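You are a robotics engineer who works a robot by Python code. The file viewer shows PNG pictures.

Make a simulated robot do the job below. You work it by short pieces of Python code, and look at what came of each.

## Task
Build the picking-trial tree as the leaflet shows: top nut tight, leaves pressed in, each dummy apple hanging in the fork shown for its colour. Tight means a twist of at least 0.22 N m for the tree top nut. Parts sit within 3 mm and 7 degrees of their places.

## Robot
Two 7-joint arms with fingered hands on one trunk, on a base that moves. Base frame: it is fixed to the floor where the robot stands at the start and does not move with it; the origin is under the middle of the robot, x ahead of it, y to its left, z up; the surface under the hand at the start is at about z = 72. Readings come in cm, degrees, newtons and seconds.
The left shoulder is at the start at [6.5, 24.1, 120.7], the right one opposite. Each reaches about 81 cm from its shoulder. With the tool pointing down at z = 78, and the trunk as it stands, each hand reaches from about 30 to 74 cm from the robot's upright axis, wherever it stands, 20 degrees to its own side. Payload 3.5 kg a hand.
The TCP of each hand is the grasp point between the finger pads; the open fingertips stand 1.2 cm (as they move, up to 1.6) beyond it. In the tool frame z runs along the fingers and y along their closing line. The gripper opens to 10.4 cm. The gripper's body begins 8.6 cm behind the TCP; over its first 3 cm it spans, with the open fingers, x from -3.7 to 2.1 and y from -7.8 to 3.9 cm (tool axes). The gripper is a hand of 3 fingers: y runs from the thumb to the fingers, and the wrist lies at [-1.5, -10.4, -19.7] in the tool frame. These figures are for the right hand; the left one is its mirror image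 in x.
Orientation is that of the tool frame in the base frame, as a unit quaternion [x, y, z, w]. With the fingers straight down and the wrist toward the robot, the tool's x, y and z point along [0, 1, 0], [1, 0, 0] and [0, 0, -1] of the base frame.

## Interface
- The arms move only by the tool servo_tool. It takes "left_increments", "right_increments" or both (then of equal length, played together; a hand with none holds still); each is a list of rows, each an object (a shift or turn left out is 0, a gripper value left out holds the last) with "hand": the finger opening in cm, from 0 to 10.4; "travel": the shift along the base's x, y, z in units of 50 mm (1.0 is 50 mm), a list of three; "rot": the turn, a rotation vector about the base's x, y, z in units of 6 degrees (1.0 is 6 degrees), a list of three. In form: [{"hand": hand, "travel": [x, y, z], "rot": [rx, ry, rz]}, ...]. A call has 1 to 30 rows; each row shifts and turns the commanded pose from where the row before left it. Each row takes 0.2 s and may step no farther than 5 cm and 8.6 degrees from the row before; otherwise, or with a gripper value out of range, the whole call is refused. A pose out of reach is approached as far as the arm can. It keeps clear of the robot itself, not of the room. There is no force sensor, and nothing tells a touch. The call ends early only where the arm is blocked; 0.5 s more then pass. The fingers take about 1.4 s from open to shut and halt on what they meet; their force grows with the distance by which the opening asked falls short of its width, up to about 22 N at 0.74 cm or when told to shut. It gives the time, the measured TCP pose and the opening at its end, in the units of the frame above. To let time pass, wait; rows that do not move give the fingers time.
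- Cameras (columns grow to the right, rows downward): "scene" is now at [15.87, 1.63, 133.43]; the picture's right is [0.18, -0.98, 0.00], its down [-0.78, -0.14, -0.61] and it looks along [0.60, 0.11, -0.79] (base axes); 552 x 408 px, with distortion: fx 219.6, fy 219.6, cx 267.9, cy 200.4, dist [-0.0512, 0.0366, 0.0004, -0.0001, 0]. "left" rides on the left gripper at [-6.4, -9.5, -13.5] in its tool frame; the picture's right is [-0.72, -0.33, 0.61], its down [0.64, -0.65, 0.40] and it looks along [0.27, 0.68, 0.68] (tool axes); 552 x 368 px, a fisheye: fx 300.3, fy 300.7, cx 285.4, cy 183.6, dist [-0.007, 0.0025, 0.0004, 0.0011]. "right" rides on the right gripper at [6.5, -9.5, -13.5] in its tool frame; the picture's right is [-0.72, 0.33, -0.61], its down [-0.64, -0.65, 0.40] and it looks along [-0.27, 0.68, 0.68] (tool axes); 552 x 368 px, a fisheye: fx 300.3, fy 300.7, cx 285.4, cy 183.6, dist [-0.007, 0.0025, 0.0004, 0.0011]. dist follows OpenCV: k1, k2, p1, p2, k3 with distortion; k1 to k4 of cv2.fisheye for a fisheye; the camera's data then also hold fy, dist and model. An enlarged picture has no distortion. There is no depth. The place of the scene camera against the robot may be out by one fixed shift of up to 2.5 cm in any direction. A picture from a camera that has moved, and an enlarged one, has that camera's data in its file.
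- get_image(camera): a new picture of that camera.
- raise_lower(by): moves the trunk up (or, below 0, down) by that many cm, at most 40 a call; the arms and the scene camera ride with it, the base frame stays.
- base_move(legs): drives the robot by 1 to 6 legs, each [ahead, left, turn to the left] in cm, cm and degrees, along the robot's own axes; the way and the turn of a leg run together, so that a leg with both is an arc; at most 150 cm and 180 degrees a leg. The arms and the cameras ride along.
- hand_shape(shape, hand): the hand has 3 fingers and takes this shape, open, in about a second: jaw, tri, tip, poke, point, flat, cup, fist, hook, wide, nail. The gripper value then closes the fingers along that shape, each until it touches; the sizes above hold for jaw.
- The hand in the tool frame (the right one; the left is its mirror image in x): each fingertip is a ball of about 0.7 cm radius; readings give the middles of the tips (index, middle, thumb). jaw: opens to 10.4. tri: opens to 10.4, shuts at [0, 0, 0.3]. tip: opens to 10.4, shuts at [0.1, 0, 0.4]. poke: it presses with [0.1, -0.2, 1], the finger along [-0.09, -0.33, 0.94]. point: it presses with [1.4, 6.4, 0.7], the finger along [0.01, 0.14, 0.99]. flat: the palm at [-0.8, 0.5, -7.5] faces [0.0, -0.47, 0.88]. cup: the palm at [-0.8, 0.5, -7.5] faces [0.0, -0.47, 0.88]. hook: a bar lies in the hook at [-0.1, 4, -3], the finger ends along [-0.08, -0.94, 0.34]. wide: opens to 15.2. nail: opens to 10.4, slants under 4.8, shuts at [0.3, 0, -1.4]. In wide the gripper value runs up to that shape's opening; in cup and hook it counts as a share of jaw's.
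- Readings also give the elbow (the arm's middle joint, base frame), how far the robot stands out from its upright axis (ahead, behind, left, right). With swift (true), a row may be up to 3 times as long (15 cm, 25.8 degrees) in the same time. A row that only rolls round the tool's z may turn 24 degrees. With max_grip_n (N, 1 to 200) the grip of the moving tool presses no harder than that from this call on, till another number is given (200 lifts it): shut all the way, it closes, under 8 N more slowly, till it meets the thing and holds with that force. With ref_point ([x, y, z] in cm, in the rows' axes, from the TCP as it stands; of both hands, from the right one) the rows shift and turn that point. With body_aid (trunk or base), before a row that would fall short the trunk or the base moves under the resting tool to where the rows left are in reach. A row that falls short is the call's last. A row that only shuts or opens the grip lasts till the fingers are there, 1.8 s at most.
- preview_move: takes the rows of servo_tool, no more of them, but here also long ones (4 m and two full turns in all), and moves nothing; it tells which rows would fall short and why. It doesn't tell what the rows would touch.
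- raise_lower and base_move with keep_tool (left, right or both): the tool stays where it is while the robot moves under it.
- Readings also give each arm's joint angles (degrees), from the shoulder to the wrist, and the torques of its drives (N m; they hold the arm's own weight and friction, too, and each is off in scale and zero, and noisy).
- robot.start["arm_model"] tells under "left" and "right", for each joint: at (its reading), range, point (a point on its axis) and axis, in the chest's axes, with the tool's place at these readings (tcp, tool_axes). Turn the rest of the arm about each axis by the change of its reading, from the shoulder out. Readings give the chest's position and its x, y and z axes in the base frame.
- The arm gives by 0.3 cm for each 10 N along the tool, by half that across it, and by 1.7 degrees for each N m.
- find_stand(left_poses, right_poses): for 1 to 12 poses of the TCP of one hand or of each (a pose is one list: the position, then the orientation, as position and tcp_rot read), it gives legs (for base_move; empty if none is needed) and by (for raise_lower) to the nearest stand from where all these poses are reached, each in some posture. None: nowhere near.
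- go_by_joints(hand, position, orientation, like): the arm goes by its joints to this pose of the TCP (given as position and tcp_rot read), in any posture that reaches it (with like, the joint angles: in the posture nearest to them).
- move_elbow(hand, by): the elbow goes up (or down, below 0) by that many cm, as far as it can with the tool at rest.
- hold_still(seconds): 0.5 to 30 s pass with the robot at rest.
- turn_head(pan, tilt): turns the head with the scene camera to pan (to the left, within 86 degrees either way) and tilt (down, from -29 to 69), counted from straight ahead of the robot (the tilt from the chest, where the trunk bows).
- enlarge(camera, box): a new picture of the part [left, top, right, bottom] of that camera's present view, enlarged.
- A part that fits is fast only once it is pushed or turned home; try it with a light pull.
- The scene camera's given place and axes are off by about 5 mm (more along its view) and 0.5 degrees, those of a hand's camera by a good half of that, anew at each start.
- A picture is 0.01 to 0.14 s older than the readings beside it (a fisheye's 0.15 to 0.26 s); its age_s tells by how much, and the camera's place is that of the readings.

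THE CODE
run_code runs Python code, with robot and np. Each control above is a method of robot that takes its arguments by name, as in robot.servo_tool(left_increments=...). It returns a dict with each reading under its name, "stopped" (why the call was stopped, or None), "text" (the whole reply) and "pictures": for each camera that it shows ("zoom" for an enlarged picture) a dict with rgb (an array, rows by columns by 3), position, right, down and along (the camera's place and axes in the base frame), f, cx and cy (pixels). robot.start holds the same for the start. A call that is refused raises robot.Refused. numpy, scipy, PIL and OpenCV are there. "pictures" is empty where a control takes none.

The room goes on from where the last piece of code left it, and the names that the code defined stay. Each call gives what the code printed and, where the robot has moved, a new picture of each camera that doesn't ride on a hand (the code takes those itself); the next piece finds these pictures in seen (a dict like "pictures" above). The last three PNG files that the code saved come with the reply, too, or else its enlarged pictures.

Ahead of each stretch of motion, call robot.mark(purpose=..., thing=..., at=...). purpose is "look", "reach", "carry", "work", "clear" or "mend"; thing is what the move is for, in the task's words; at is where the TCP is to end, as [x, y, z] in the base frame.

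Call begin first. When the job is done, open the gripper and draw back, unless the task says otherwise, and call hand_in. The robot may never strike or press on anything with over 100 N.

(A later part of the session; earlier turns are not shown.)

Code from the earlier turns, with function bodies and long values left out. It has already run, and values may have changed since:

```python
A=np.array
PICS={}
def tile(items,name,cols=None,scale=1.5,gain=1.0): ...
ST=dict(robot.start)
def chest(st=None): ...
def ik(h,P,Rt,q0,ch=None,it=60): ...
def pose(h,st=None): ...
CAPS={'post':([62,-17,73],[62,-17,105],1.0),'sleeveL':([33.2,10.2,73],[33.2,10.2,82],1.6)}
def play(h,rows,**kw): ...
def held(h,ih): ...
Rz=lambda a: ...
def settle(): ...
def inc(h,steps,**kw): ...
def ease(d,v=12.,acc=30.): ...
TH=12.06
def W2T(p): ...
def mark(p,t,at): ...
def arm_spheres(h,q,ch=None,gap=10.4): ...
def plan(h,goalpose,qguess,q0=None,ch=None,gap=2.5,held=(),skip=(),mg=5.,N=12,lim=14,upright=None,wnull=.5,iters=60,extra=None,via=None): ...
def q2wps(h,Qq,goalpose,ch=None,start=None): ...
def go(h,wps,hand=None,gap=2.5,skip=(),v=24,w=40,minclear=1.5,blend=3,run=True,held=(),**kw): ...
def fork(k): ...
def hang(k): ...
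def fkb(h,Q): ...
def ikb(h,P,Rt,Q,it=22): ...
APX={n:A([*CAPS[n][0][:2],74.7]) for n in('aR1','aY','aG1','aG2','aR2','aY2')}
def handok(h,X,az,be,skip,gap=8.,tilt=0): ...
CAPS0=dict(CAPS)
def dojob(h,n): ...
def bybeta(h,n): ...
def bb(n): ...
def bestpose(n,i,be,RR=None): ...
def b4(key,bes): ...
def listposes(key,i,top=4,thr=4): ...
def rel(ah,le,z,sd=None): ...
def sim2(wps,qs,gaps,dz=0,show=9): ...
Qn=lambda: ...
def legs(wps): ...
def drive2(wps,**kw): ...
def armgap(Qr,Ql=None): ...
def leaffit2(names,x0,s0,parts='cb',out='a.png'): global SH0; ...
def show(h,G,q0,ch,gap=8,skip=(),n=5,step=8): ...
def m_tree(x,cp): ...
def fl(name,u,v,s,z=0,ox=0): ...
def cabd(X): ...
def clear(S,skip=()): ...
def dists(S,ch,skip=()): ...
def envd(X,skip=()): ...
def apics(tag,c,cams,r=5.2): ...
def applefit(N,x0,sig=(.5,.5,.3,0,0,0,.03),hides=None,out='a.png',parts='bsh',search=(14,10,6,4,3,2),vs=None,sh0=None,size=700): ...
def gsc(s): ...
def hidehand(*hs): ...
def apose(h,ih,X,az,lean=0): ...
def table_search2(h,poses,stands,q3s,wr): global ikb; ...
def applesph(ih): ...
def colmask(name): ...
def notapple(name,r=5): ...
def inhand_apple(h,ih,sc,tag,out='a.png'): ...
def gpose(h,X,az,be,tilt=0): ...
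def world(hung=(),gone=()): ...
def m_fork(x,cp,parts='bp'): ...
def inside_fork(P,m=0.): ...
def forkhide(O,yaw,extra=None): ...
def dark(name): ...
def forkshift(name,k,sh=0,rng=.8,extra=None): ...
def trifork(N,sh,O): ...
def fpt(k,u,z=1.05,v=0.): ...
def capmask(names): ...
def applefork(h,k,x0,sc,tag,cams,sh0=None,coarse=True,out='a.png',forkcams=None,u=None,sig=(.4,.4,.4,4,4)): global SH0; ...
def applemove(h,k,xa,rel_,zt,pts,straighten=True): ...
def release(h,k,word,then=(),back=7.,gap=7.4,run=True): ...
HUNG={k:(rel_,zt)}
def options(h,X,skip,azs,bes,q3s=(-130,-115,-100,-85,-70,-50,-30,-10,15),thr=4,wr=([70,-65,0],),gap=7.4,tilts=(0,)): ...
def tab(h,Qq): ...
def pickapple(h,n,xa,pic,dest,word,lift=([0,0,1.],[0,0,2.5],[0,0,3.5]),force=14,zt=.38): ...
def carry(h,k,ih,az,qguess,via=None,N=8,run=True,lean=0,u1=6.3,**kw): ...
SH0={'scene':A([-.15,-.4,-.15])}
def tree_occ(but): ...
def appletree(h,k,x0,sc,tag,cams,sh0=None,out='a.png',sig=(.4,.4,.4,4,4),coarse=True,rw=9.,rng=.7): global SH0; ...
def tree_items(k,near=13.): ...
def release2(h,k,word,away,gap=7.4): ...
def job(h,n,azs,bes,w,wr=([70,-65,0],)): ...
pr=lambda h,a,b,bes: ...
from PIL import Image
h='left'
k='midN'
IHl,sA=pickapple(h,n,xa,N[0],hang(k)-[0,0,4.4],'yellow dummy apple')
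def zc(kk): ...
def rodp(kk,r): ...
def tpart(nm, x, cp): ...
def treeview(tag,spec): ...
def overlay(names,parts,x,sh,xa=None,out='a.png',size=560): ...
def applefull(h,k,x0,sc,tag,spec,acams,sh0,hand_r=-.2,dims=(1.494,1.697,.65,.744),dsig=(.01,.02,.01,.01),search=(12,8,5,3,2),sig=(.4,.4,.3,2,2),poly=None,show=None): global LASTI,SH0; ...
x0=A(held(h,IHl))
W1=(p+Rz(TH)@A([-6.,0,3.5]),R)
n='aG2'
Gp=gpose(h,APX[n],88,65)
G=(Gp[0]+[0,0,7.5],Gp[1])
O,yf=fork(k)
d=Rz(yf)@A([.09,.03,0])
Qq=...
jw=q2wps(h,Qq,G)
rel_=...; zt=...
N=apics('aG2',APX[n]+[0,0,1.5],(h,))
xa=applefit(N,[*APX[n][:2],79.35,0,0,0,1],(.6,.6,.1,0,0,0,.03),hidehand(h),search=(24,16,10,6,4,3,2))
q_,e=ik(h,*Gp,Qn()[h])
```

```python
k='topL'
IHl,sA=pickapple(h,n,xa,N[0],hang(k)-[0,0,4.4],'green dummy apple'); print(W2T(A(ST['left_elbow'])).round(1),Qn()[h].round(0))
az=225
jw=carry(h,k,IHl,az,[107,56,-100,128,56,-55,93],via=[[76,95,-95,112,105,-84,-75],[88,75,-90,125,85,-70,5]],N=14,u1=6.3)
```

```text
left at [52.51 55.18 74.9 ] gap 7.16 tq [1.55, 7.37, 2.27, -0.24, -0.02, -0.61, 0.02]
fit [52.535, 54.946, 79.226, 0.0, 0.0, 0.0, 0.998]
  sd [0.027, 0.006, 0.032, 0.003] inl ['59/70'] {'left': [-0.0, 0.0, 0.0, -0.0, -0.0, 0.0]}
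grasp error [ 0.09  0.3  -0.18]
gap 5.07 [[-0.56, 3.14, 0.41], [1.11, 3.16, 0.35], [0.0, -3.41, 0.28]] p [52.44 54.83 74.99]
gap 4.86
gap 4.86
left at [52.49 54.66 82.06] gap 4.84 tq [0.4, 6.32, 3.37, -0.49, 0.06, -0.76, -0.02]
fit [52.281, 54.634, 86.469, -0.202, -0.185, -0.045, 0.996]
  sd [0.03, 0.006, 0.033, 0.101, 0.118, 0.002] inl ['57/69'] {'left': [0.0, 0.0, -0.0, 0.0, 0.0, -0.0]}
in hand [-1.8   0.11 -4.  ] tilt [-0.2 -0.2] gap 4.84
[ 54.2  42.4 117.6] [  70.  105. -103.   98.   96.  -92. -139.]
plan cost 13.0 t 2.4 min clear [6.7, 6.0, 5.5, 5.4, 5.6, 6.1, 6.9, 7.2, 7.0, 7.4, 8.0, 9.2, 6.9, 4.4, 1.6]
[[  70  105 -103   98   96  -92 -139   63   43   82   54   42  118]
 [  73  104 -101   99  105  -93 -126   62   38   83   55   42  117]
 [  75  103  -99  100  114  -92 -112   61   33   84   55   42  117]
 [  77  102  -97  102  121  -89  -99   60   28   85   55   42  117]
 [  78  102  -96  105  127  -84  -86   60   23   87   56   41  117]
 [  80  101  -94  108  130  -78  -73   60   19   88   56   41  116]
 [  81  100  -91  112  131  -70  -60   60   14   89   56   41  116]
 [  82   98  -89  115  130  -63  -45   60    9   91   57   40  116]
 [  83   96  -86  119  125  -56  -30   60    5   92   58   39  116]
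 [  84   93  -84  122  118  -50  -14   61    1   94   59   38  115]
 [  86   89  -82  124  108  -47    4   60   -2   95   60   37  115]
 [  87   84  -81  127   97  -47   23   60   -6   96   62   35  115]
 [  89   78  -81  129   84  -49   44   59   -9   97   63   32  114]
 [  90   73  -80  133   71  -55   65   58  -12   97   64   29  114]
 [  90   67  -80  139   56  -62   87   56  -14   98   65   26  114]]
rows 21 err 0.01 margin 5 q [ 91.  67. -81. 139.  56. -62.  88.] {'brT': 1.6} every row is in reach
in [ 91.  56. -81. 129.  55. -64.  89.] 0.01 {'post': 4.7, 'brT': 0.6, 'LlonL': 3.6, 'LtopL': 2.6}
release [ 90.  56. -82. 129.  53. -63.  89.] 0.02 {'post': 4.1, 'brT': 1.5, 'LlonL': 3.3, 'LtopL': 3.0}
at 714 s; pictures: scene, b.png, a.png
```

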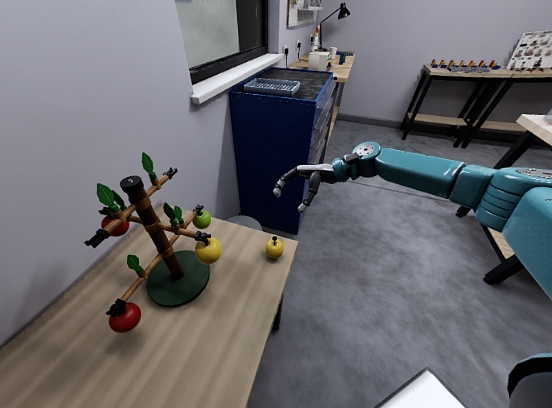

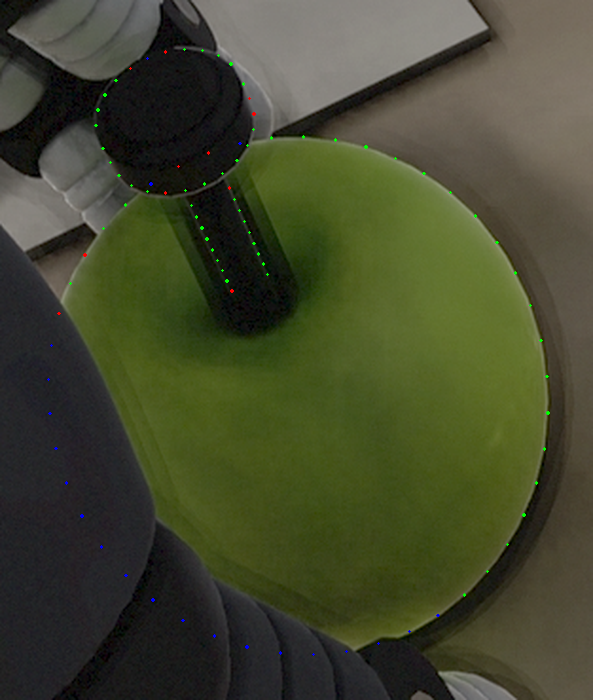

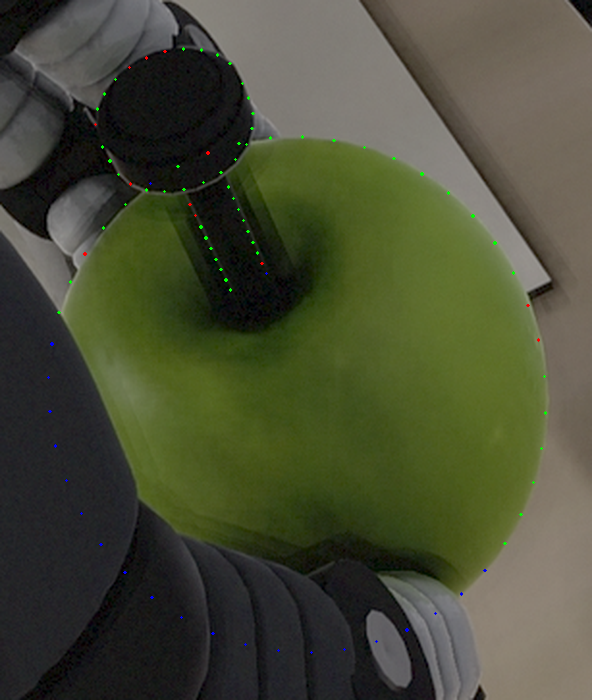

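```python
jw=carry(h,k,IHl,206,[90,68,-82,130,70,-52,62],via=[[78,102,-96,105,127,-84,-86],[83,96,-86,119,125,-56,-30]],N=13,u1=6.3)
az=218; G=apose(h,IHl,fpt(k,3.8),az); JW=jw[:-1]+[G]
qe=go(h,JW,gap=5,held=applesph(IHl),run=False)
for nm,X,g in(('in',fpt(k,.87),5),('release',hang(k),7.4)):
    q_,e=ik(h,*apose(h,IHl,X,az),qe); print(nm,q_.round(0),{k_:v for k_,v in clear(arm_spheres(h,q_,chest(),g)).items() if v<5})
mark('carry','green dummy apple',apose(h,IHl,fpt(k,.87,.2),az)[0])
go(h,JW[:8],gap=5,held=applesph(IHl),v=20); print(W2T(A(ST['left_elbow'])).round(1))
```

```text
plan cost 9.0 t 1.1 min clear [6.7, 6.3, 6.2, 6.3, 6.4, 6.0, 5.5, 5.4, 5.0, 5.4, 6.6, 6.7, 3.6, 0.6]
[[  70  105 -103   98   96  -92 -139   63   43   82   54   42  118]
 [  73  104 -101  100  104  -93 -126   61   38   83   55   42  117]
 [  75  103 -100  102  112  -92 -113   60   33   83   55   42  117]
 [  76  101  -98  105  119  -89 -100   59   28   84   56   41  116]
 [  78  100  -97  108  124  -84  -87   59   23   86   56   41  116]
 [  80   99  -95  111  128  -78  -75   58   18   87   57   41  116]
 [  81   97  -93  115  129  -71  -61   58   13   88   57   40  116]
 [  83   95  -91  118  128  -64  -47   58    9   90   58   39  116]
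 [  84   92  -89  121  124  -57  -33   58    4   91   59   38  115]
 [  86   89  -87  124  118  -52  -17   57    0   93   60   37  115]
 [  88   85  -86  126  109  -48    0   57   -3   94   61   35  115]
 [  90   80  -85  128   99  -47   18   57   -7   96   63   33  114]
 [  92   74  -84  129   88  -47   37   56  -10   97   64   30  114]
 [  94   69  -84  130   77  -49   55   56  -14   98   65   27  114]]
rows 18 err 0.02 margin 14 q [ 94.  69. -84. 130.  77. -49.  55.] {'brT': 0.6} every row is in reach
in [ 94.  58. -84. 121.  75. -51.  58.] 0.01 {'post': 4.2, 'brT': -0.1, 'LlonL': 3.3, 'LtopL': 1.5}
release [ 93.  58. -85. 121.  73. -50.  58.] 0.01 {'post': 3.2, 'brM': 4.5, 'brT': 0.7, 'LlonL': 2.8, 'LmidF': 4.8, 'LtopL': 1.8}
rows 20 err 0.01 margin 12 q [ 94.  63. -84. 132.  62. -56.  78.] {'leaflet': 4.9, 'brT': 0.3, 'LlonL': 3.7, 'LtopL': 4.5} every row is in reach
in [ 94.  57. -84. 127.  61. -57.  79.] {'post': 4.5, 'brT': 0.5, 'LlonL': 3.5, 'LtopL': 2.2}
release [ 93.  57. -85. 127.  60. -56.  79.] {'post': 3.7, 'brM': 4.7, 'brT': 1.4, 'LlonL': 3.1, 'LtopL': 2.6}
rows 13 err 0.01 margin 22 q [ 84.  92. -89. 121. 124. -57. -32.] {'leaflet': 4.9} every row is in reach
left at [57.36  4.71 91.61] err [-0.3   0.37  0.21] [-0.1 -0.1 -0. ] gap 4.83 q [ 78.  93. -83. 122. 124. -57. -33.] t 717.2
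[ 58.6  38.4 115.4]
at 717 s; pictures: scene
```

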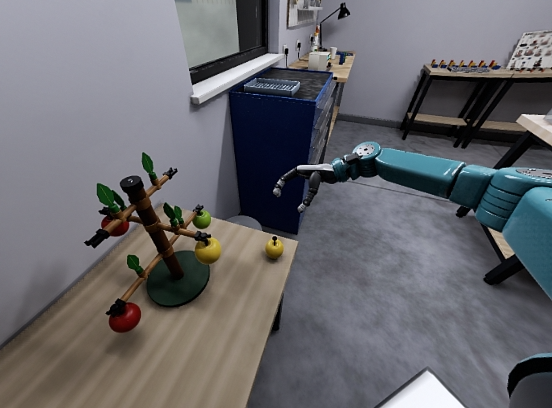

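```python
for a_ in (212,218,225,232,240):
    row=[]
    for u in (7,6.3,5,3.8,2.8,1.8,.87):
        P_,R_=apose(h,IHl,fpt(k,u),a_); q_,e=ik(h,P_,R_,A([94,63,-84,132,62,-56,78.])); c=clear(arm_spheres(h,q_,chest(),4.85)); row.append((u,int(q_[3]),c['brT'],c['LtopL']))
    print(a_,row)
```

```text
212 [(7, 134, 1.4, 7.0), (6.3, 132, 0.9, 6.3), (5, 130, 0.3, 5.2), (3.8, 129, 0.2, 4.1), (2.8, 127, 0.2, 3.3), (1.8, 125, 0.2, 2.5), (0.87, 124, 0.2, 1.9)]
218 [(7, 136, 1.7, 7.3), (6.3, 135, 1.2, 6.7), (5, 133, 0.6, 5.5), (3.8, 131, 0.5, 4.5), (2.8, 130, 0.4, 3.6), (1.8, 128, 0.5, 2.8), (0.87, 126, 0.5, 2.2)]
225 [(7, 139, 2.1, 7.8), (6.3, 138, 1.6, 7.1), (5, 136, 0.9, 5.9), (3.8, 134, 0.7, 4.9), (2.8, 132, 0.7, 4.0), (1.8, 131, 0.7, 3.3), (0.87, 129, 0.6, 2.6)]
232 [(7, 142, 2.5, 8.2), (6.3, 141, 2.0, 7.6), (5, 139, 1.3, 6.4), (3.8, 136, 1.0, 5.3), (2.8, 135, 1.0, 4.5), (1.8, 133, 1.0, 3.7), (0.87, 131, 0.6, 3.0)]
240 [(7, 143, 2.9, 8.5), (6.3, 143, 2.4, 8.0), (5, 140, 1.7, 6.9), (3.8, 138, 1.2, 5.8), (2.8, 136, 1.2, 4.9), (1.8, 135, 1.2, 4.1), (0.87, 133, 0.7, 3.4)]
at 717 s; pictures: none, as the robot has not moved
```

```python
az=230; JW2=JW[8:12]+[apose(h,IHl,fpt(k,7.2),217),apose(h,IHl,fpt(k,4.4),az)]
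go(h,JW2,gap=4.85,held=applesph(IHl),v=18,minclear=.7); settle(); print(W2T(A(ST['left_elbow'])).round(1))
N=apics('tL1',fpt(k,2.3,-.5),('left','scene','right'),r=6)
tile([Image.fromarray(PICS[m]['rgb']).resize((540,540)) for m in N],'a.png')
```

```text
rows 11 err 0.02 margin 7 q [ 89.  61. -79. 137.  52. -69.  95.] {'leaflet': 4.8, 'brT': 0.8, 'LlonL': 4.1} every row is in reach
left at [ 56.1  -16.01  97.92] err [ 0.13 -0.13 -0.19] [ 0.1  0.1 -0.1] gap 4.83 q [ 92.  61. -83. 137.  52. -67.  95.] t 719.9
[ 66.3  23.5 113.6]
at 720 s; pictures: scene, a.png
```

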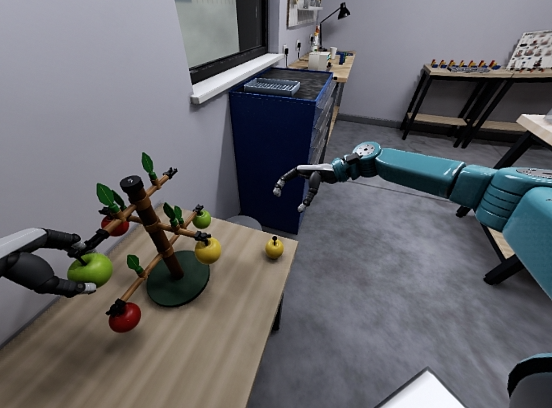

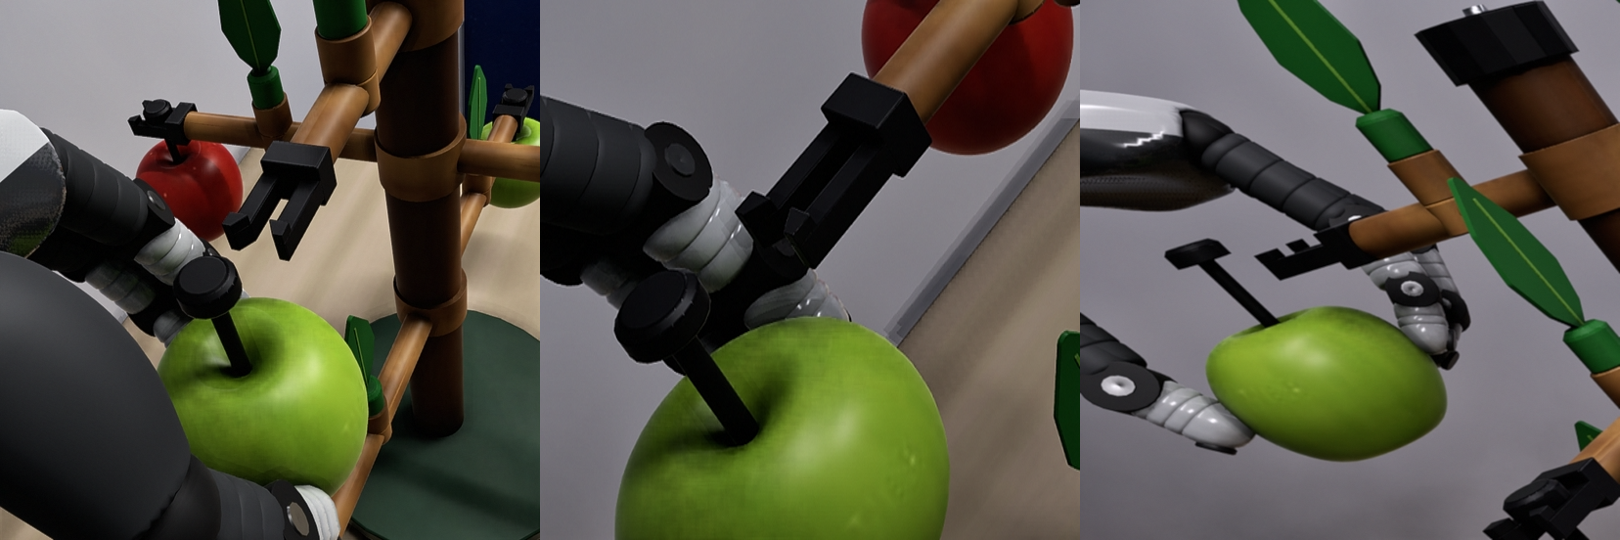

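```python
SH0={'left':A([-.2,.3,-.1]),'right':A([.06,.5,-.1]),'scene':A([-.4,0,-.1])}
xa,rel_,zt=applefork(h,k,held(h,IHl),sA,'tL1',('left','scene','right'),sh0=SH0)
```

```text
fit [58.134, -4.002, 102.138, 1.305, 0.464, 59.321, -8.042, 101.453]
  sd [0.022, 0.02, 0.021, 0.129, 0.151, 0.02, 0.02, 0.02] inl ['39/44', '106/119', '30/40', '67/103', '29/44', '69/88', '10/11', '5/11', '11/20'] {'left': [-0.17, 0.01, -0.17, -0.17, -0.06, 0.15], 'right': [0.19, 0.37, -0.09, -0.09, -0.02, -0.16], 'scene': [-0.04, -0.3, -0.34, -0.16, 0.04, -0.01]}
head under-side in the fork frame (out, left, up) [4.21 0.11 0.69] lean out, left [-1.4 -0.1]
at 720 s; pictures: a.png
```

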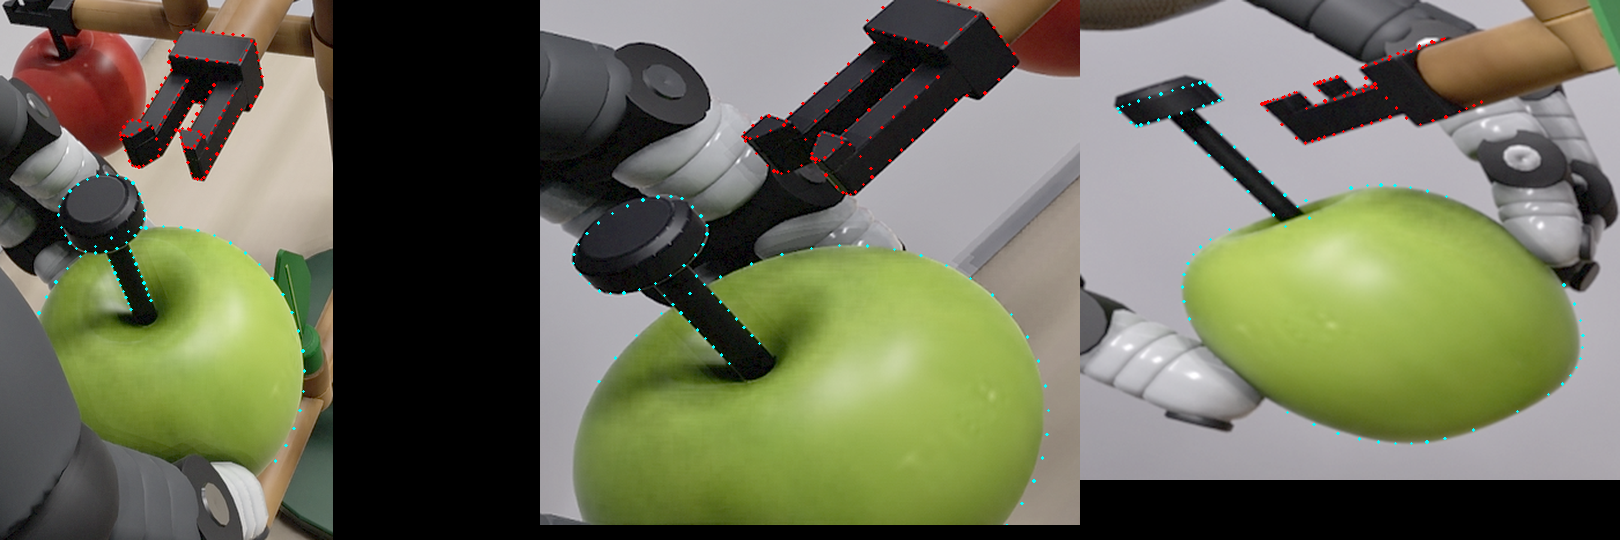

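```python
xg=applemove(h,k,xa,rel_,zt,[(2.9,0,1.1,3),(.95,0,1.05,4)])
xa,rel_,zt=applefork(h,k,xg,sA,'tL2',('left','scene','right'),sh0=SH0)
```

```text
left at [59.19 -6.93 98.24] gap 4.81 tq [9.97, 0.62, 5.9, 0.66, -0.71, 0.56, 0.03]
fit [59.055, -6.992, 102.548, 0.211, -0.029, 59.326, -8.043, 101.448]
  sd [0.021, 0.02, 0.02, 0.135, 0.161, 0.02, 0.02, 0.02] inl ['23/31', '81/92', '24/32', '52/95', '30/38', '64/81', '6/8', '7/9', '10/19'] {'left': [-0.06, 0.09, -0.07, -0.03, -0.07, -0.08], 'right': [0.16, 0.29, -0.09, -0.08, 0.0, -0.01], 'scene': [-0.09, -0.3, -0.28, -0.11, 0.2, 0.03]}
head under-side in the fork frame (out, left, up) [ 1.09 -0.01  1.1 ] lean out, left [-0.2  0.1]
at 723 s; pictures: scene, a.png
```

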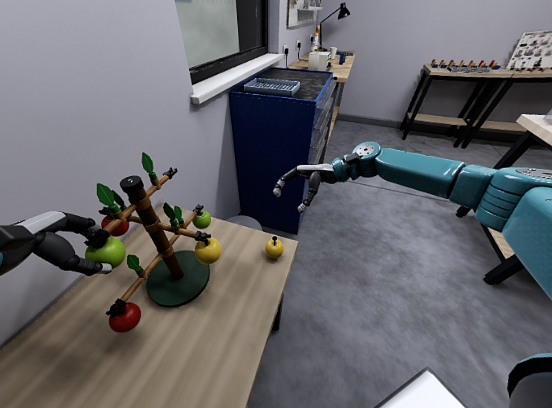

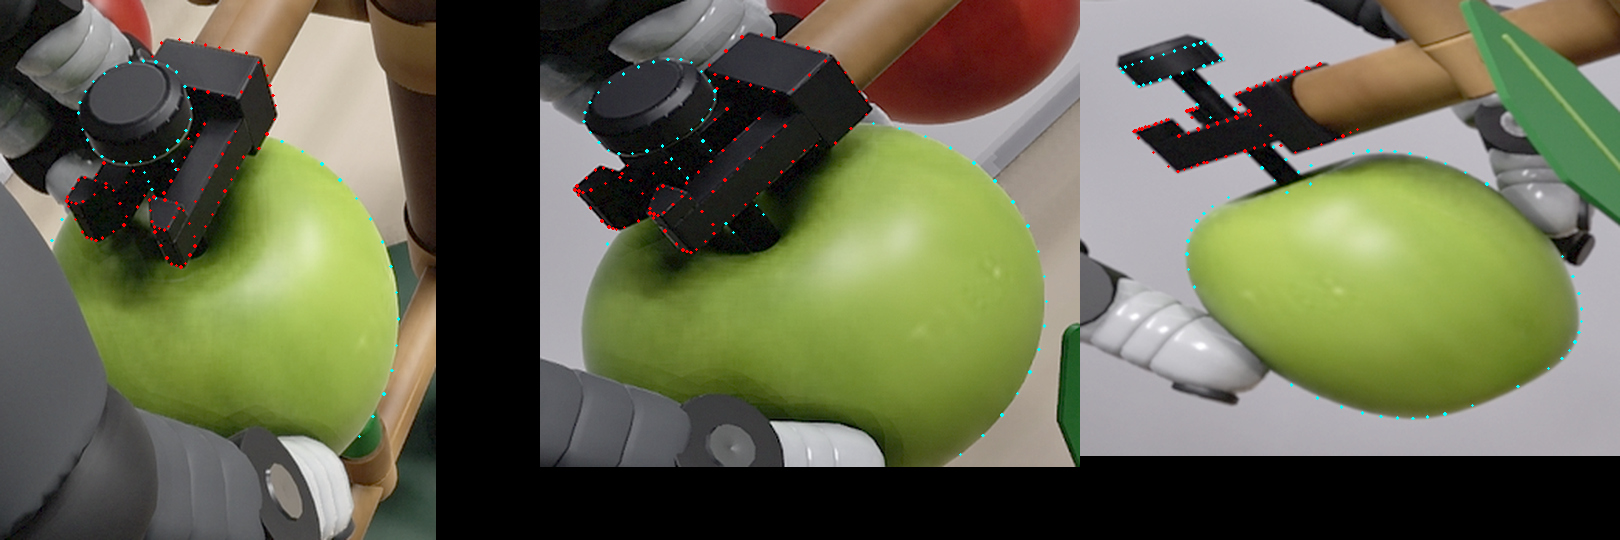

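```python
xg=applemove(h,k,xa,rel_,zt,[(.92,0,.24,4)],straighten=False)
xa,rel_,zt=applefork(h,k,xg,sA,'tL3',('left','scene','right'),sh0=SH0)
CAPS0['A'+k]=CAPS['A'+k]=(hang(k)-[0,0,4.7],hang(k)-[0,0,4.69],2.85)
p,R=pose(h); print((Rz(-TH)@R).round(2))
for d in (A([3.5,4.5,1.5]),A([4.,5,0]),A([4.5,4.5,2.5]),Rz(-TH)@(-R[:,2]*7)):
    row=[]
    for t in (0,.2,.4,.7,1):
        q_,e=ik(h,p+Rz(TH)@d*t,R,Qn()[h]); c=clear(arm_spheres(h,q_,chest(),7.4)); row.append((int(q_[3]),c['brT'],c['AtopL'],c['wall']))
    print(d.round(1),row)
```

```text
left at [59.03 -7.14 97.4 ] gap 4.81 tq [10.15, 1.3, 5.8, 0.63, -0.71, 0.54, 0.03]
fit [59.078, -7.162, 101.764, 0.31, 0.024, 59.323, -8.045, 101.448]
  sd [0.022, 0.02, 0.021, 0.138, 0.17, 0.02, 0.02, 0.02] inl ['29/32', '79/90', '28/37', '59/86', '25/35', '47/67', '6/9', '11/12', '11/20'] {'left': [-0.1, 0.1, -0.07, -0.03, -0.1, -0.16], 'right': [0.34, 0.49, -0.09, -0.02, 0.03, 0.03], 'scene': [-0.03, -0.28, -0.29, -0.08, 0.14, -0.01]}
head under-side in the fork frame (out, left, up) [0.92 0.01 0.32] lean out, left [-0.3  0.1]
[[ 0.59  0.76 -0.27]
 [ 0.68 -0.65 -0.34]
 [-0.44  0.02 -0.9 ]]
[3.5 4.5 1.5] [(131, 1.6, 0.7, 11.4), (132, 2.0, 0.7, 11.5), (132, 2.7, 1.0, 11.7), (133, 4.0, 1.9, 12.1), (133, 5.1, 3.1, 12.5)]
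[4. 5. 0.] [(131, 1.6, 0.7, 11.4), (132, 2.1, 0.7, 11.6), (132, 2.9, 1.0, 11.8), (133, 4.4, 2.0, 12.2), (133, 6.1, 3.4, 12.8)]
[4.5 4.5 2.5] [(131, 1.6, 0.7, 11.4), (131, 2.0, 0.8, 11.5), (132, 2.7, 1.3, 11.7), (131, 4.0, 2.6, 12.1), (131, 5.1, 4.1, 12.6)]
[1.9 2.4 6.3] [(131, 1.6, 0.7, 11.4), (131, 1.8, 1.0, 11.4), (132, 2.0, 1.6, 11.5), (132, 2.3, 2.9, 11.6), (131, 3.3, 4.6, 11.8)]
at 724 s; pictures: scene, a.png
```

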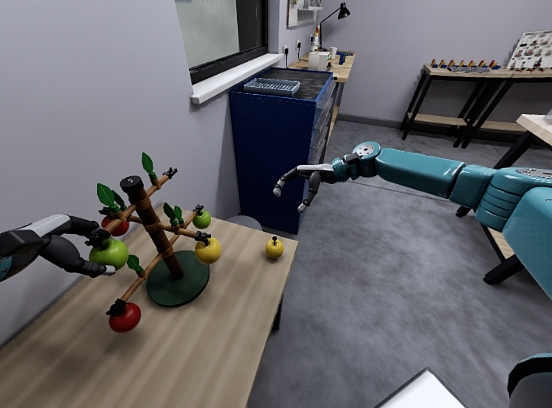

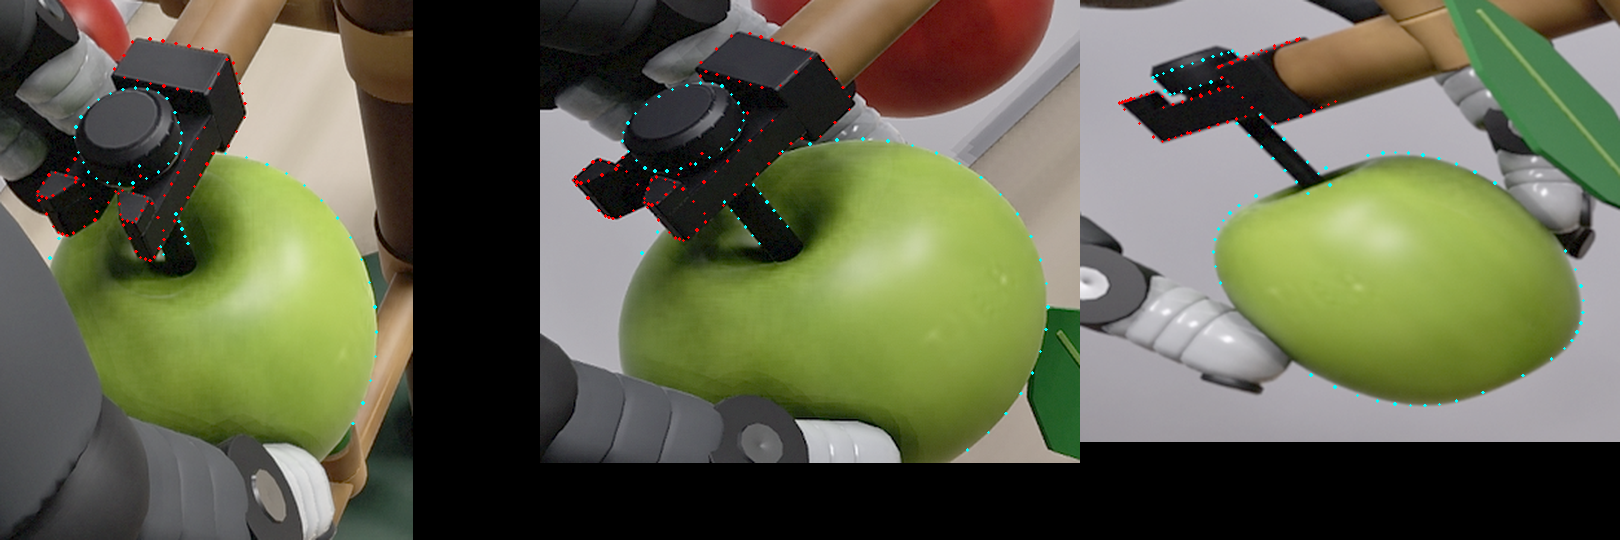

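```python
W=[(p+Rz(TH)@A([4.3,4.7,2.8]),R),(p+Rz(TH)@A([9.,10.5,5.]),Rz(-14)@R)]
go(h,W,gap=7.4,run=False,skip=('AtopL',))
mark('clear','green dummy apple',W[-1][0])
play(h,[dict(hand=5.4,travel=[0,0,-.016]),dict(hand=6.3,travel=[0,0,0]),dict(hand=7.4,travel=[0,0,0]),dict(travel=[0,0,0])]); print(ST['left_finger_gap']); assert ST['left_finger_gap']>7
go(h,W,gap=7.4,skip=('AtopL',),minclear=1.,v=15); settle()
print(W2T(A(ST['left_elbow'])).round(1),{k_:v for k_,v in clear(arm_spheres(h,Qn()[h],chest(),7.4)).items() if v<12})
xa,rel_,zt=applefork(h,k,A([*hang(k),0,0,0]),sA,'tL4',('left','scene','right'),sh0=SH0); HUNG[k]=(rel_,zt)
```

```text
rows 7 err 0.02 margin 12 q [ 98.  81. -81. 122.  92. -52.  42.] {'brT': 1.7, 'LlonL': 4.1, 'LtopL': 3.8} every row is in reach
7.38
rows 7 err 0.01 margin 12 q [ 98.  81. -81. 122.  92. -52.  42.] {'brT': 1.6, 'LlonL': 4.2, 'LtopL': 3.9} every row is in reach
left at [ 65.09  -8.79 102.14] err [-0.16 -0.02 -0.26] [-0.5  0.   0.2] gap 7.39 q [ 95.  81. -78. 122.  91. -52.  42.] t 728.1
[ 62.4  33.2 115.7] {'leaflet': 10.9, 'wall': 11.2, 'brT': 10.7, 'AtopL': 10.2}
fit [59.065, -7.363, 101.673, 0.339, -0.585, 59.325, -8.04, 101.45]
  sd [0.02, 0.02, 0.02, 0.153, 0.148, 0.02, 0.02, 0.02] inl ['30/39', '78/92', '26/36', '65/86', '27/33', '50/64', '7/8', '9/10', '7/21'] {'left': [-0.12, -0.27, -0.28, -0.2, -0.21, -0.23], 'right': [0.3, 0.47, -0.08, -0.07, -0.03, 0.0], 'scene': [0.02, -0.28, -0.32, -0.07, 0.19, -0.07]}
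head under-side in the fork frame (out, left, up) [0.72 0.08 0.22] lean out, left [-0.2  0.7]
at 729 s; pictures: scene, a.png
```

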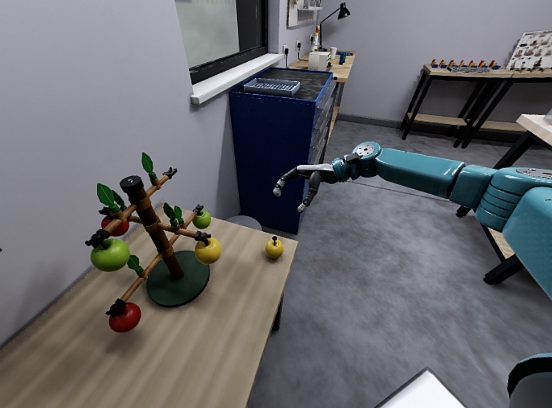

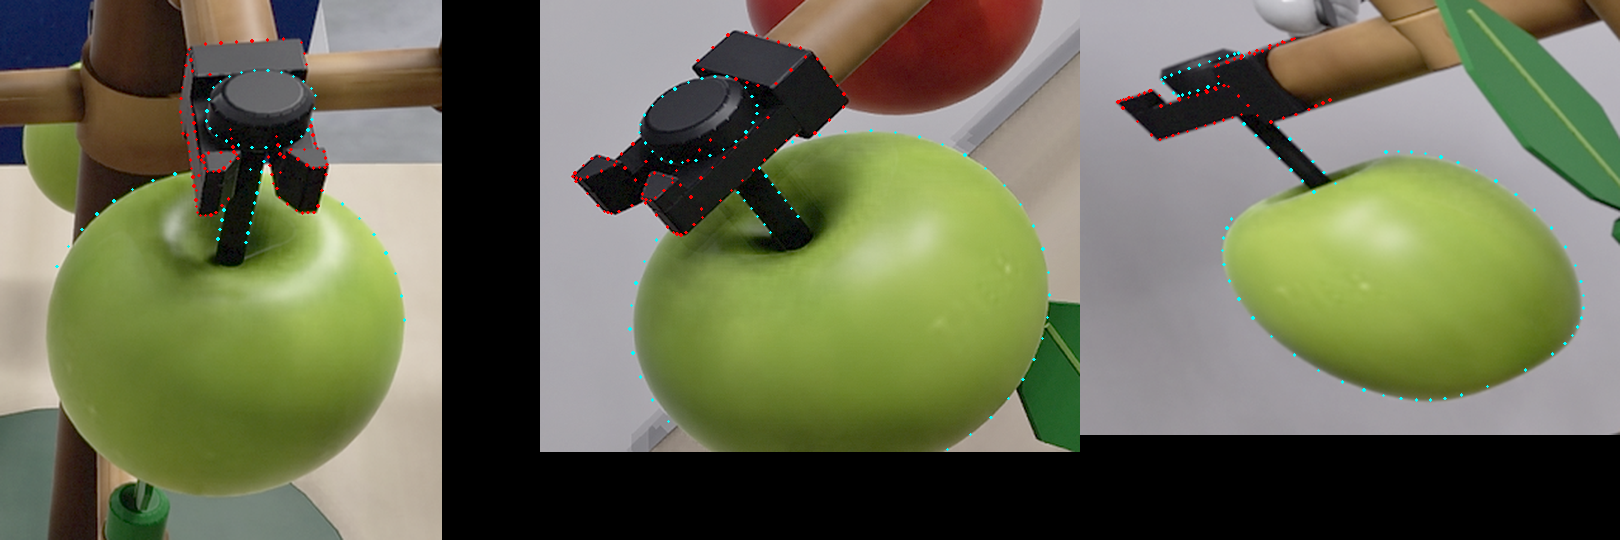

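```python
h='right'; n='aY2'; k='topR'
print(W2T(pose(h)[0]).round(1),Qn()[h].round(0))
print('pick'); options(h,APX[n],(n,n+'h'),(15,30,45,60,75,90),(40,50,60,70),q3s=(-100,-85,-70,-55,-40,-25),thr=3,wr=([100,-40,0],))
print('topR'); options(h,hang(k)-[0,0,4.4],('brT',),(30,45,60,75,90,105),(40,50,60,70),q3s=(-100,-85,-70,-55,-40),thr=3,wr=([70,-40,70],))
```

```text
[ 32.3 -51.6  90.8] [ 68.  63. -72.  75. 144. -51. -18.]
pick
(15, 40, 0) 1.1 13.5 [17, 49, -40, 104, -2, -27, 115]
(30, 40, 0) 1.1 15.4 [22, 51, -40, 95, 52, -15, 59]
(45, 40, 0) 1.1 15.4 [28, 49, -40, 84, 104, -27, 1]
(60, 40, 0) 1.1 14.7 [37, 44, -40, 69, 115, -47, -20]
(75, 40, 0) 1.1 13.8 [47, 35, -40, 50, 113, -68, -34]
(15, 50, 0) 1.3 12.3 [20, 47, -40, 107, 6, -41, 102]
(30, 50, 0) 1.3 14.5 [33, 56, -55, 101, 26, -24, 88]
(45, 50, 0) 1.3 14.8 [29, 50, -40, 91, 75, -29, 24]
(60, 50, 0) 1.3 14.8 [43, 51, -55, 79, 108, -35, -10]
(75, 50, 0) 1.3 14.8 [50, 44, -55, 64, 116, -53, -29]
(90, 50, 0) 1.3 14.2 [58, 34, -55, 45, 115, -72, -45]
(15, 60, 0) 1.4 11.7 [24, 44, -40, 109, 9, -55, 92]
(30, 60, 0) 1.4 13.3 [36, 54, -55, 104, 24, -39, 84]
(45, 60, 0) 1.4 14.3 [30, 49, -40, 97, 53, -37, 39]
(60, 60, 0) 1.4 14.2 [44, 52, -55, 87, 84, -34, 8]
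(75, 60, 0) 1.4 14.2 [57, 50, -70, 76, 112, -40, -22]
(90, 60, 0) 1.4 14.2 [61, 43, -70, 62, 118, -56, -41]
(15, 70, 0) 1.5 11.8 [27, 39, -40, 109, 9, -68, 84]
(30, 70, 0) 1.5 12.6 [20, 34, -25, 106, 20, -61, 54]
(45, 70, 0) 1.5 13.9 [23, 37, -25, 101, 38, -55, 34]
(60, 70, 0) 1.5 13.8 [75, 56, -100, 94, 64, -21, 43]
(75, 70, 0) 1.5 13.8 [48, 49, -55, 85, 83, -44, -7]
(90, 70, 0) 1.5 13.8 [39, 32, -25, 75, 75, -72, -32]
topR
(30, 40, 0) 3.5 11.6 [98, 32, -100, 96, 36, -37, 128]
(45, 40, 0) 3.8 14.4 [98, 32, -100, 86, 70, -21, 86]
(60, 40, 0) 4.1 14.8 [89, 28, -85, 71, 111, -33, 28]
(75, 40, 0) 4.5 12.3 [85, 17, -70, 47, 120, -56, -1]
(30, 50, 0) 3.3 11.1 [102, 28, -100, 93, 47, -46, 116]
(45, 50, 0) 3.8 13.4 [101, 29, -100, 86, 69, -32, 84]
(60, 50, 0) 4.1 14.4 [92, 27, -85, 73, 96, -38, 39]
(75, 50, 0) 4.5 12.8 [93, 20, -85, 54, 121, -49, 3]
(30, 60, 0) 2.6 10.3 [73, 16, -55, 89, 33, -77, 81]
(45, 60, 0) 3.5 11.5 [84, 23, -70, 84, 55, -59, 70]
(60, 60, 0) 4.1 12.7 [86, 23, -70, 75, 74, -54, 43]
(75, 60, 0) 4.5 12.8 [95, 20, -85, 60, 107, -50, 12]
(90, 60, 0) 4.9 10.1 [97, 9, -85, 36, 124, -64, -18]
(30, 70, 0) 1.6 8.6 [76, 10, -55, 83, 30, -86, 75]
(45, 70, 0) 2.7 9.8 [96, 21, -85, 82, 60, -61, 74]
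(60, 70, 0) 3.6 10.8 [97, 21, -85, 75, 75, -53, 49]
(75, 70, 0) 4.4 11.8 [89, 17, -70, 65, 82, -60, 19]
(90, 70, 0) 4.8 11.0 [98, 13, -85, 49, 111, -59, -9]
at 729 s; pictures: none, as the robot has not moved
```

```python
Gp=gpose(h,APX[n],64,55); G=(Gp[0]-Gp[1][:,2]*2+[0,0,6.],Gp[1])
mark('reach','yellow dummy apple',Gp[0])
go(h,[G],gap=7.4,hand=7.2,v=18); settle(); print(W2T(A(ST['right_elbow'])).round(1))
N=apics('aY2',APX[n]+[0,0,1.5],(h,)); xa=applefit(N,[*APX[n][:2],79.35,0,0,0,1],(.6,.6,.1,0,0,0,.03),hidehand(h),search=(24,16,10,6,4,3,2))
q_,e=ik(h,*Gp,Qn()[h]); print(W2T(xa[:3]).round(2),q_.round(0),{k_:v for k_,v in clear(arm_spheres(h,q_,chest(),7.4)).items() if v<9})
```

```text
rows 5 err 0.01 margin 22 q [ 72.  62. -85.  90. 118. -31.  -6.] {'aY2h': 3.8} every row is in reach
right at [ 33.81 -46.95  82.6 ] err [-0.09  0.35 -0.16] [-0.1 -0.3 -0. ] gap 7.19 q [ 72.  62. -86.  90. 119. -30.  -7.] t 730.8
[ -5.3 -44.3 108. ]
fit [43.199, -38.121, 79.464, 0.0, 0.0, 0.0, 0.995]
  sd [0.033, 0.006, 0.057, 0.004] inl ['32/34'] {'right': [-0.0, 0.0, -0.0, 0.0, -0.0, 0.0]}
[ 34.28 -46.31  79.46] [ 62.  55. -83.  81. 124. -26. -19.] {'table': 1.3, 'aY2': 0.6, 'aY2h': 2.5}
at 731 s; pictures: scene, a.png
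```

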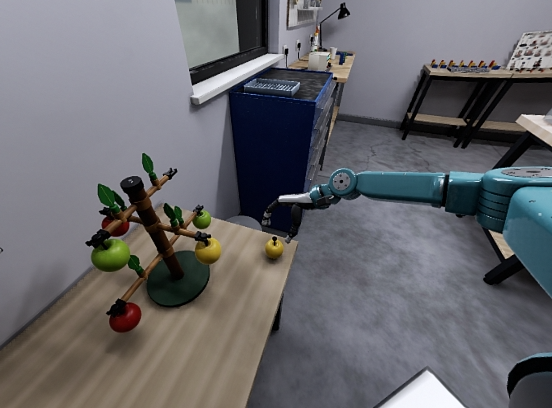

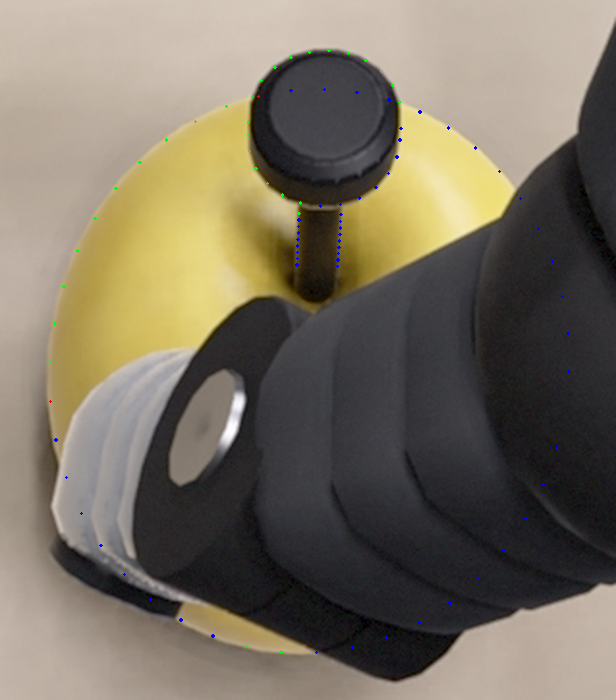

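```python
IHr,sA=pickapple(h,n,xa,N[0],hang(k)-[0,0,4.4],'yellow dummy apple'); print(W2T(A(ST['right_elbow'])).round(1),Qn()[h].round(0))
az=66
jw=carry(h,k,IHr,az,[92,25,-82,68,100,-43,26],N=8,u1=6.5)
```

```text
right at [ 43.11 -38.46  75.38] gap 7.19 tq [10.85, 4.75, 5.46, 1.74, 0.24, 0.5, 0.03]
fit [43.129, -38.268, 79.512, 0.0, 0.0, 0.0, 0.995]
  sd [0.028, 0.003, 0.032, 0.003] inl ['60/69'] {'right': [0.0, 0.0, -0.0, -0.0, -0.0, -0.0]}
grasp error [ 0.16 -0.1   0.08]
gap 4.81 [[0.58, 2.85, 0.4], [-1.09, 2.98, 0.42], [-0.1, -3.46, 0.29]] p [ 43.1  -38.46  75.38]
gap 4.59
right at [ 43.   -38.53  81.86] gap 4.61 tq [11.11, 4.56, 6.56, 1.92, 0.54, 0.51, 0.06]
fit [42.888, -38.434, 86.211, -0.834, -0.157, 0.0, 0.994]
  sd [0.034, 0.005, 0.037, 0.112, 0.15, 0.003] inl ['58/68'] {'right': [0.0, -0.0, 0.0, -0.0, 0.0, -0.0]}
in hand [ 2.7  -0.27 -3.32] tilt [-0.8 -0.2] gap 4.61
[ -5.4 -44.4 107.9] [ 71.  61. -86.  90. 118. -30.  -7.]
plan cost 2.8 t 1.4 min clear [7.6, 9.4, 11.2, 9.4, 7.5, 6.4, 5.8, 4.9, 2.3]
[[ 71  61 -86  90 118 -30  -7  34 -47  82  -5 -44 108]
 [ 75  57 -86  86 118 -33  -5  37 -47  84  -2 -45 108]
 [ 78  52 -86  82 118 -36  -3  40 -47  86   0 -45 108]
 [ 81  47 -86  77 117 -39  -1  43 -47  88   3 -46 109]
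 [ 84  43 -86  72 117 -41   1  46 -47  90   6 -46 110]
 [ 87  38 -86  67 117 -44   2  49 -47  92   8 -45 110]
 [ 90  32 -86  62 117 -45   5  52 -47  94  11 -45 111]
 [ 93  27 -86  57 117 -47   7  55 -46  96  14 -44 113]
 [ 96  21 -87  51 116 -48   9  58 -45  98  17 -42 114]]
rows 10 err 0.01 margin 44 q [ 96.  21. -86.  51. 116. -48.   9.] {'brT': 2.3} every row is in reach
in [ 98.  25. -93.  69. 109. -39.  26.] 0.0 {'brT': 1.4, 'LtopR': 4.8, 'LlonR': 4.3}
release [ 98.  25. -93.  69. 108. -39.  25.] 0.01 {'brT': 2.2, 'LlonR': 4.0}
at 737 s; pictures: scene, b.png, a.png
```

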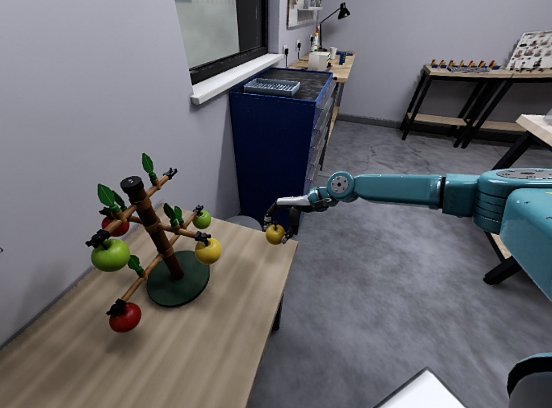

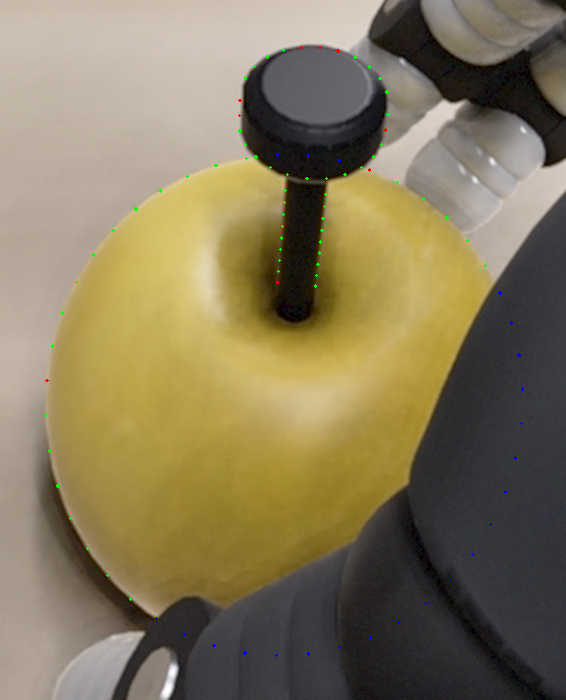

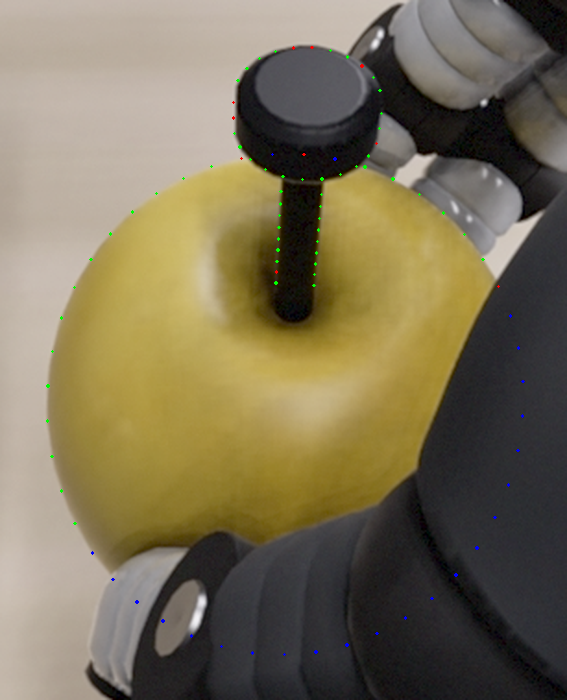

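```python
G=apose(h,IHr,fpt(k,4.1),az); mark('carry','yellow dummy apple',apose(h,IHr,fpt(k,.87,.2),az)[0])
go(h,jw[:-1]+[G],gap=4.7,held=applesph(IHr),v=20,minclear=.5); settle(); print(W2T(A(ST['right_elbow'])).round(1))
SH0={'right':A([.1,.2,-.1]),'scene':A([0,-.25,-.3]),'left':A([-.1,-.2,-.25])}
N=apics('tR0',fpt(k,2.3,-.5),('right','scene','left'),r=6)
tile([Image.fromarray(PICS[m]['rgb']).resize((540,540)) for m in N],'b.png')
xa,rel_,zt=applefork(h,k,held(h,IHr),sA,'tR1',('right','scene'),sh0=SH0)
```

```text
rows 11 err 0.01 margin 45 q [ 97.  24. -89.  60. 113. -44.  16.] {'brT': 0.6, 'LlonR': 3.9} every row is in reach
right at [ 57.74 -43.05  98.56] err [ 0.2  -0.16  0.34] [0.1 0.3 0.1] gap 4.59 q [ 97.  22. -88.  57. 114. -45.  14.] t 740.3
[ 16.5 -42.7 114.3]
fit [65.337, -29.629, 102.614, 0.181, 0.462, 64.003, -25.633, 101.446]
  sd [0.024, 0.021, 0.023, 0.155, 0.184, 0.02, 0.02, 0.02] inl ['36/44', '114/118', '34/43', '79/98', '9/10', '10/16'] {'right': [-0.15, 0.08, -0.16, 0.05, 0.13, -0.28], 'scene': [-0.23, -0.3, -0.19, -0.06, -0.02, 0.08]}
head under-side in the fork frame (out, left, up) [4.2  0.26 1.17] lean out, left [0.3 0.4]
at 741 s; pictures: scene, b.png, a.png
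```

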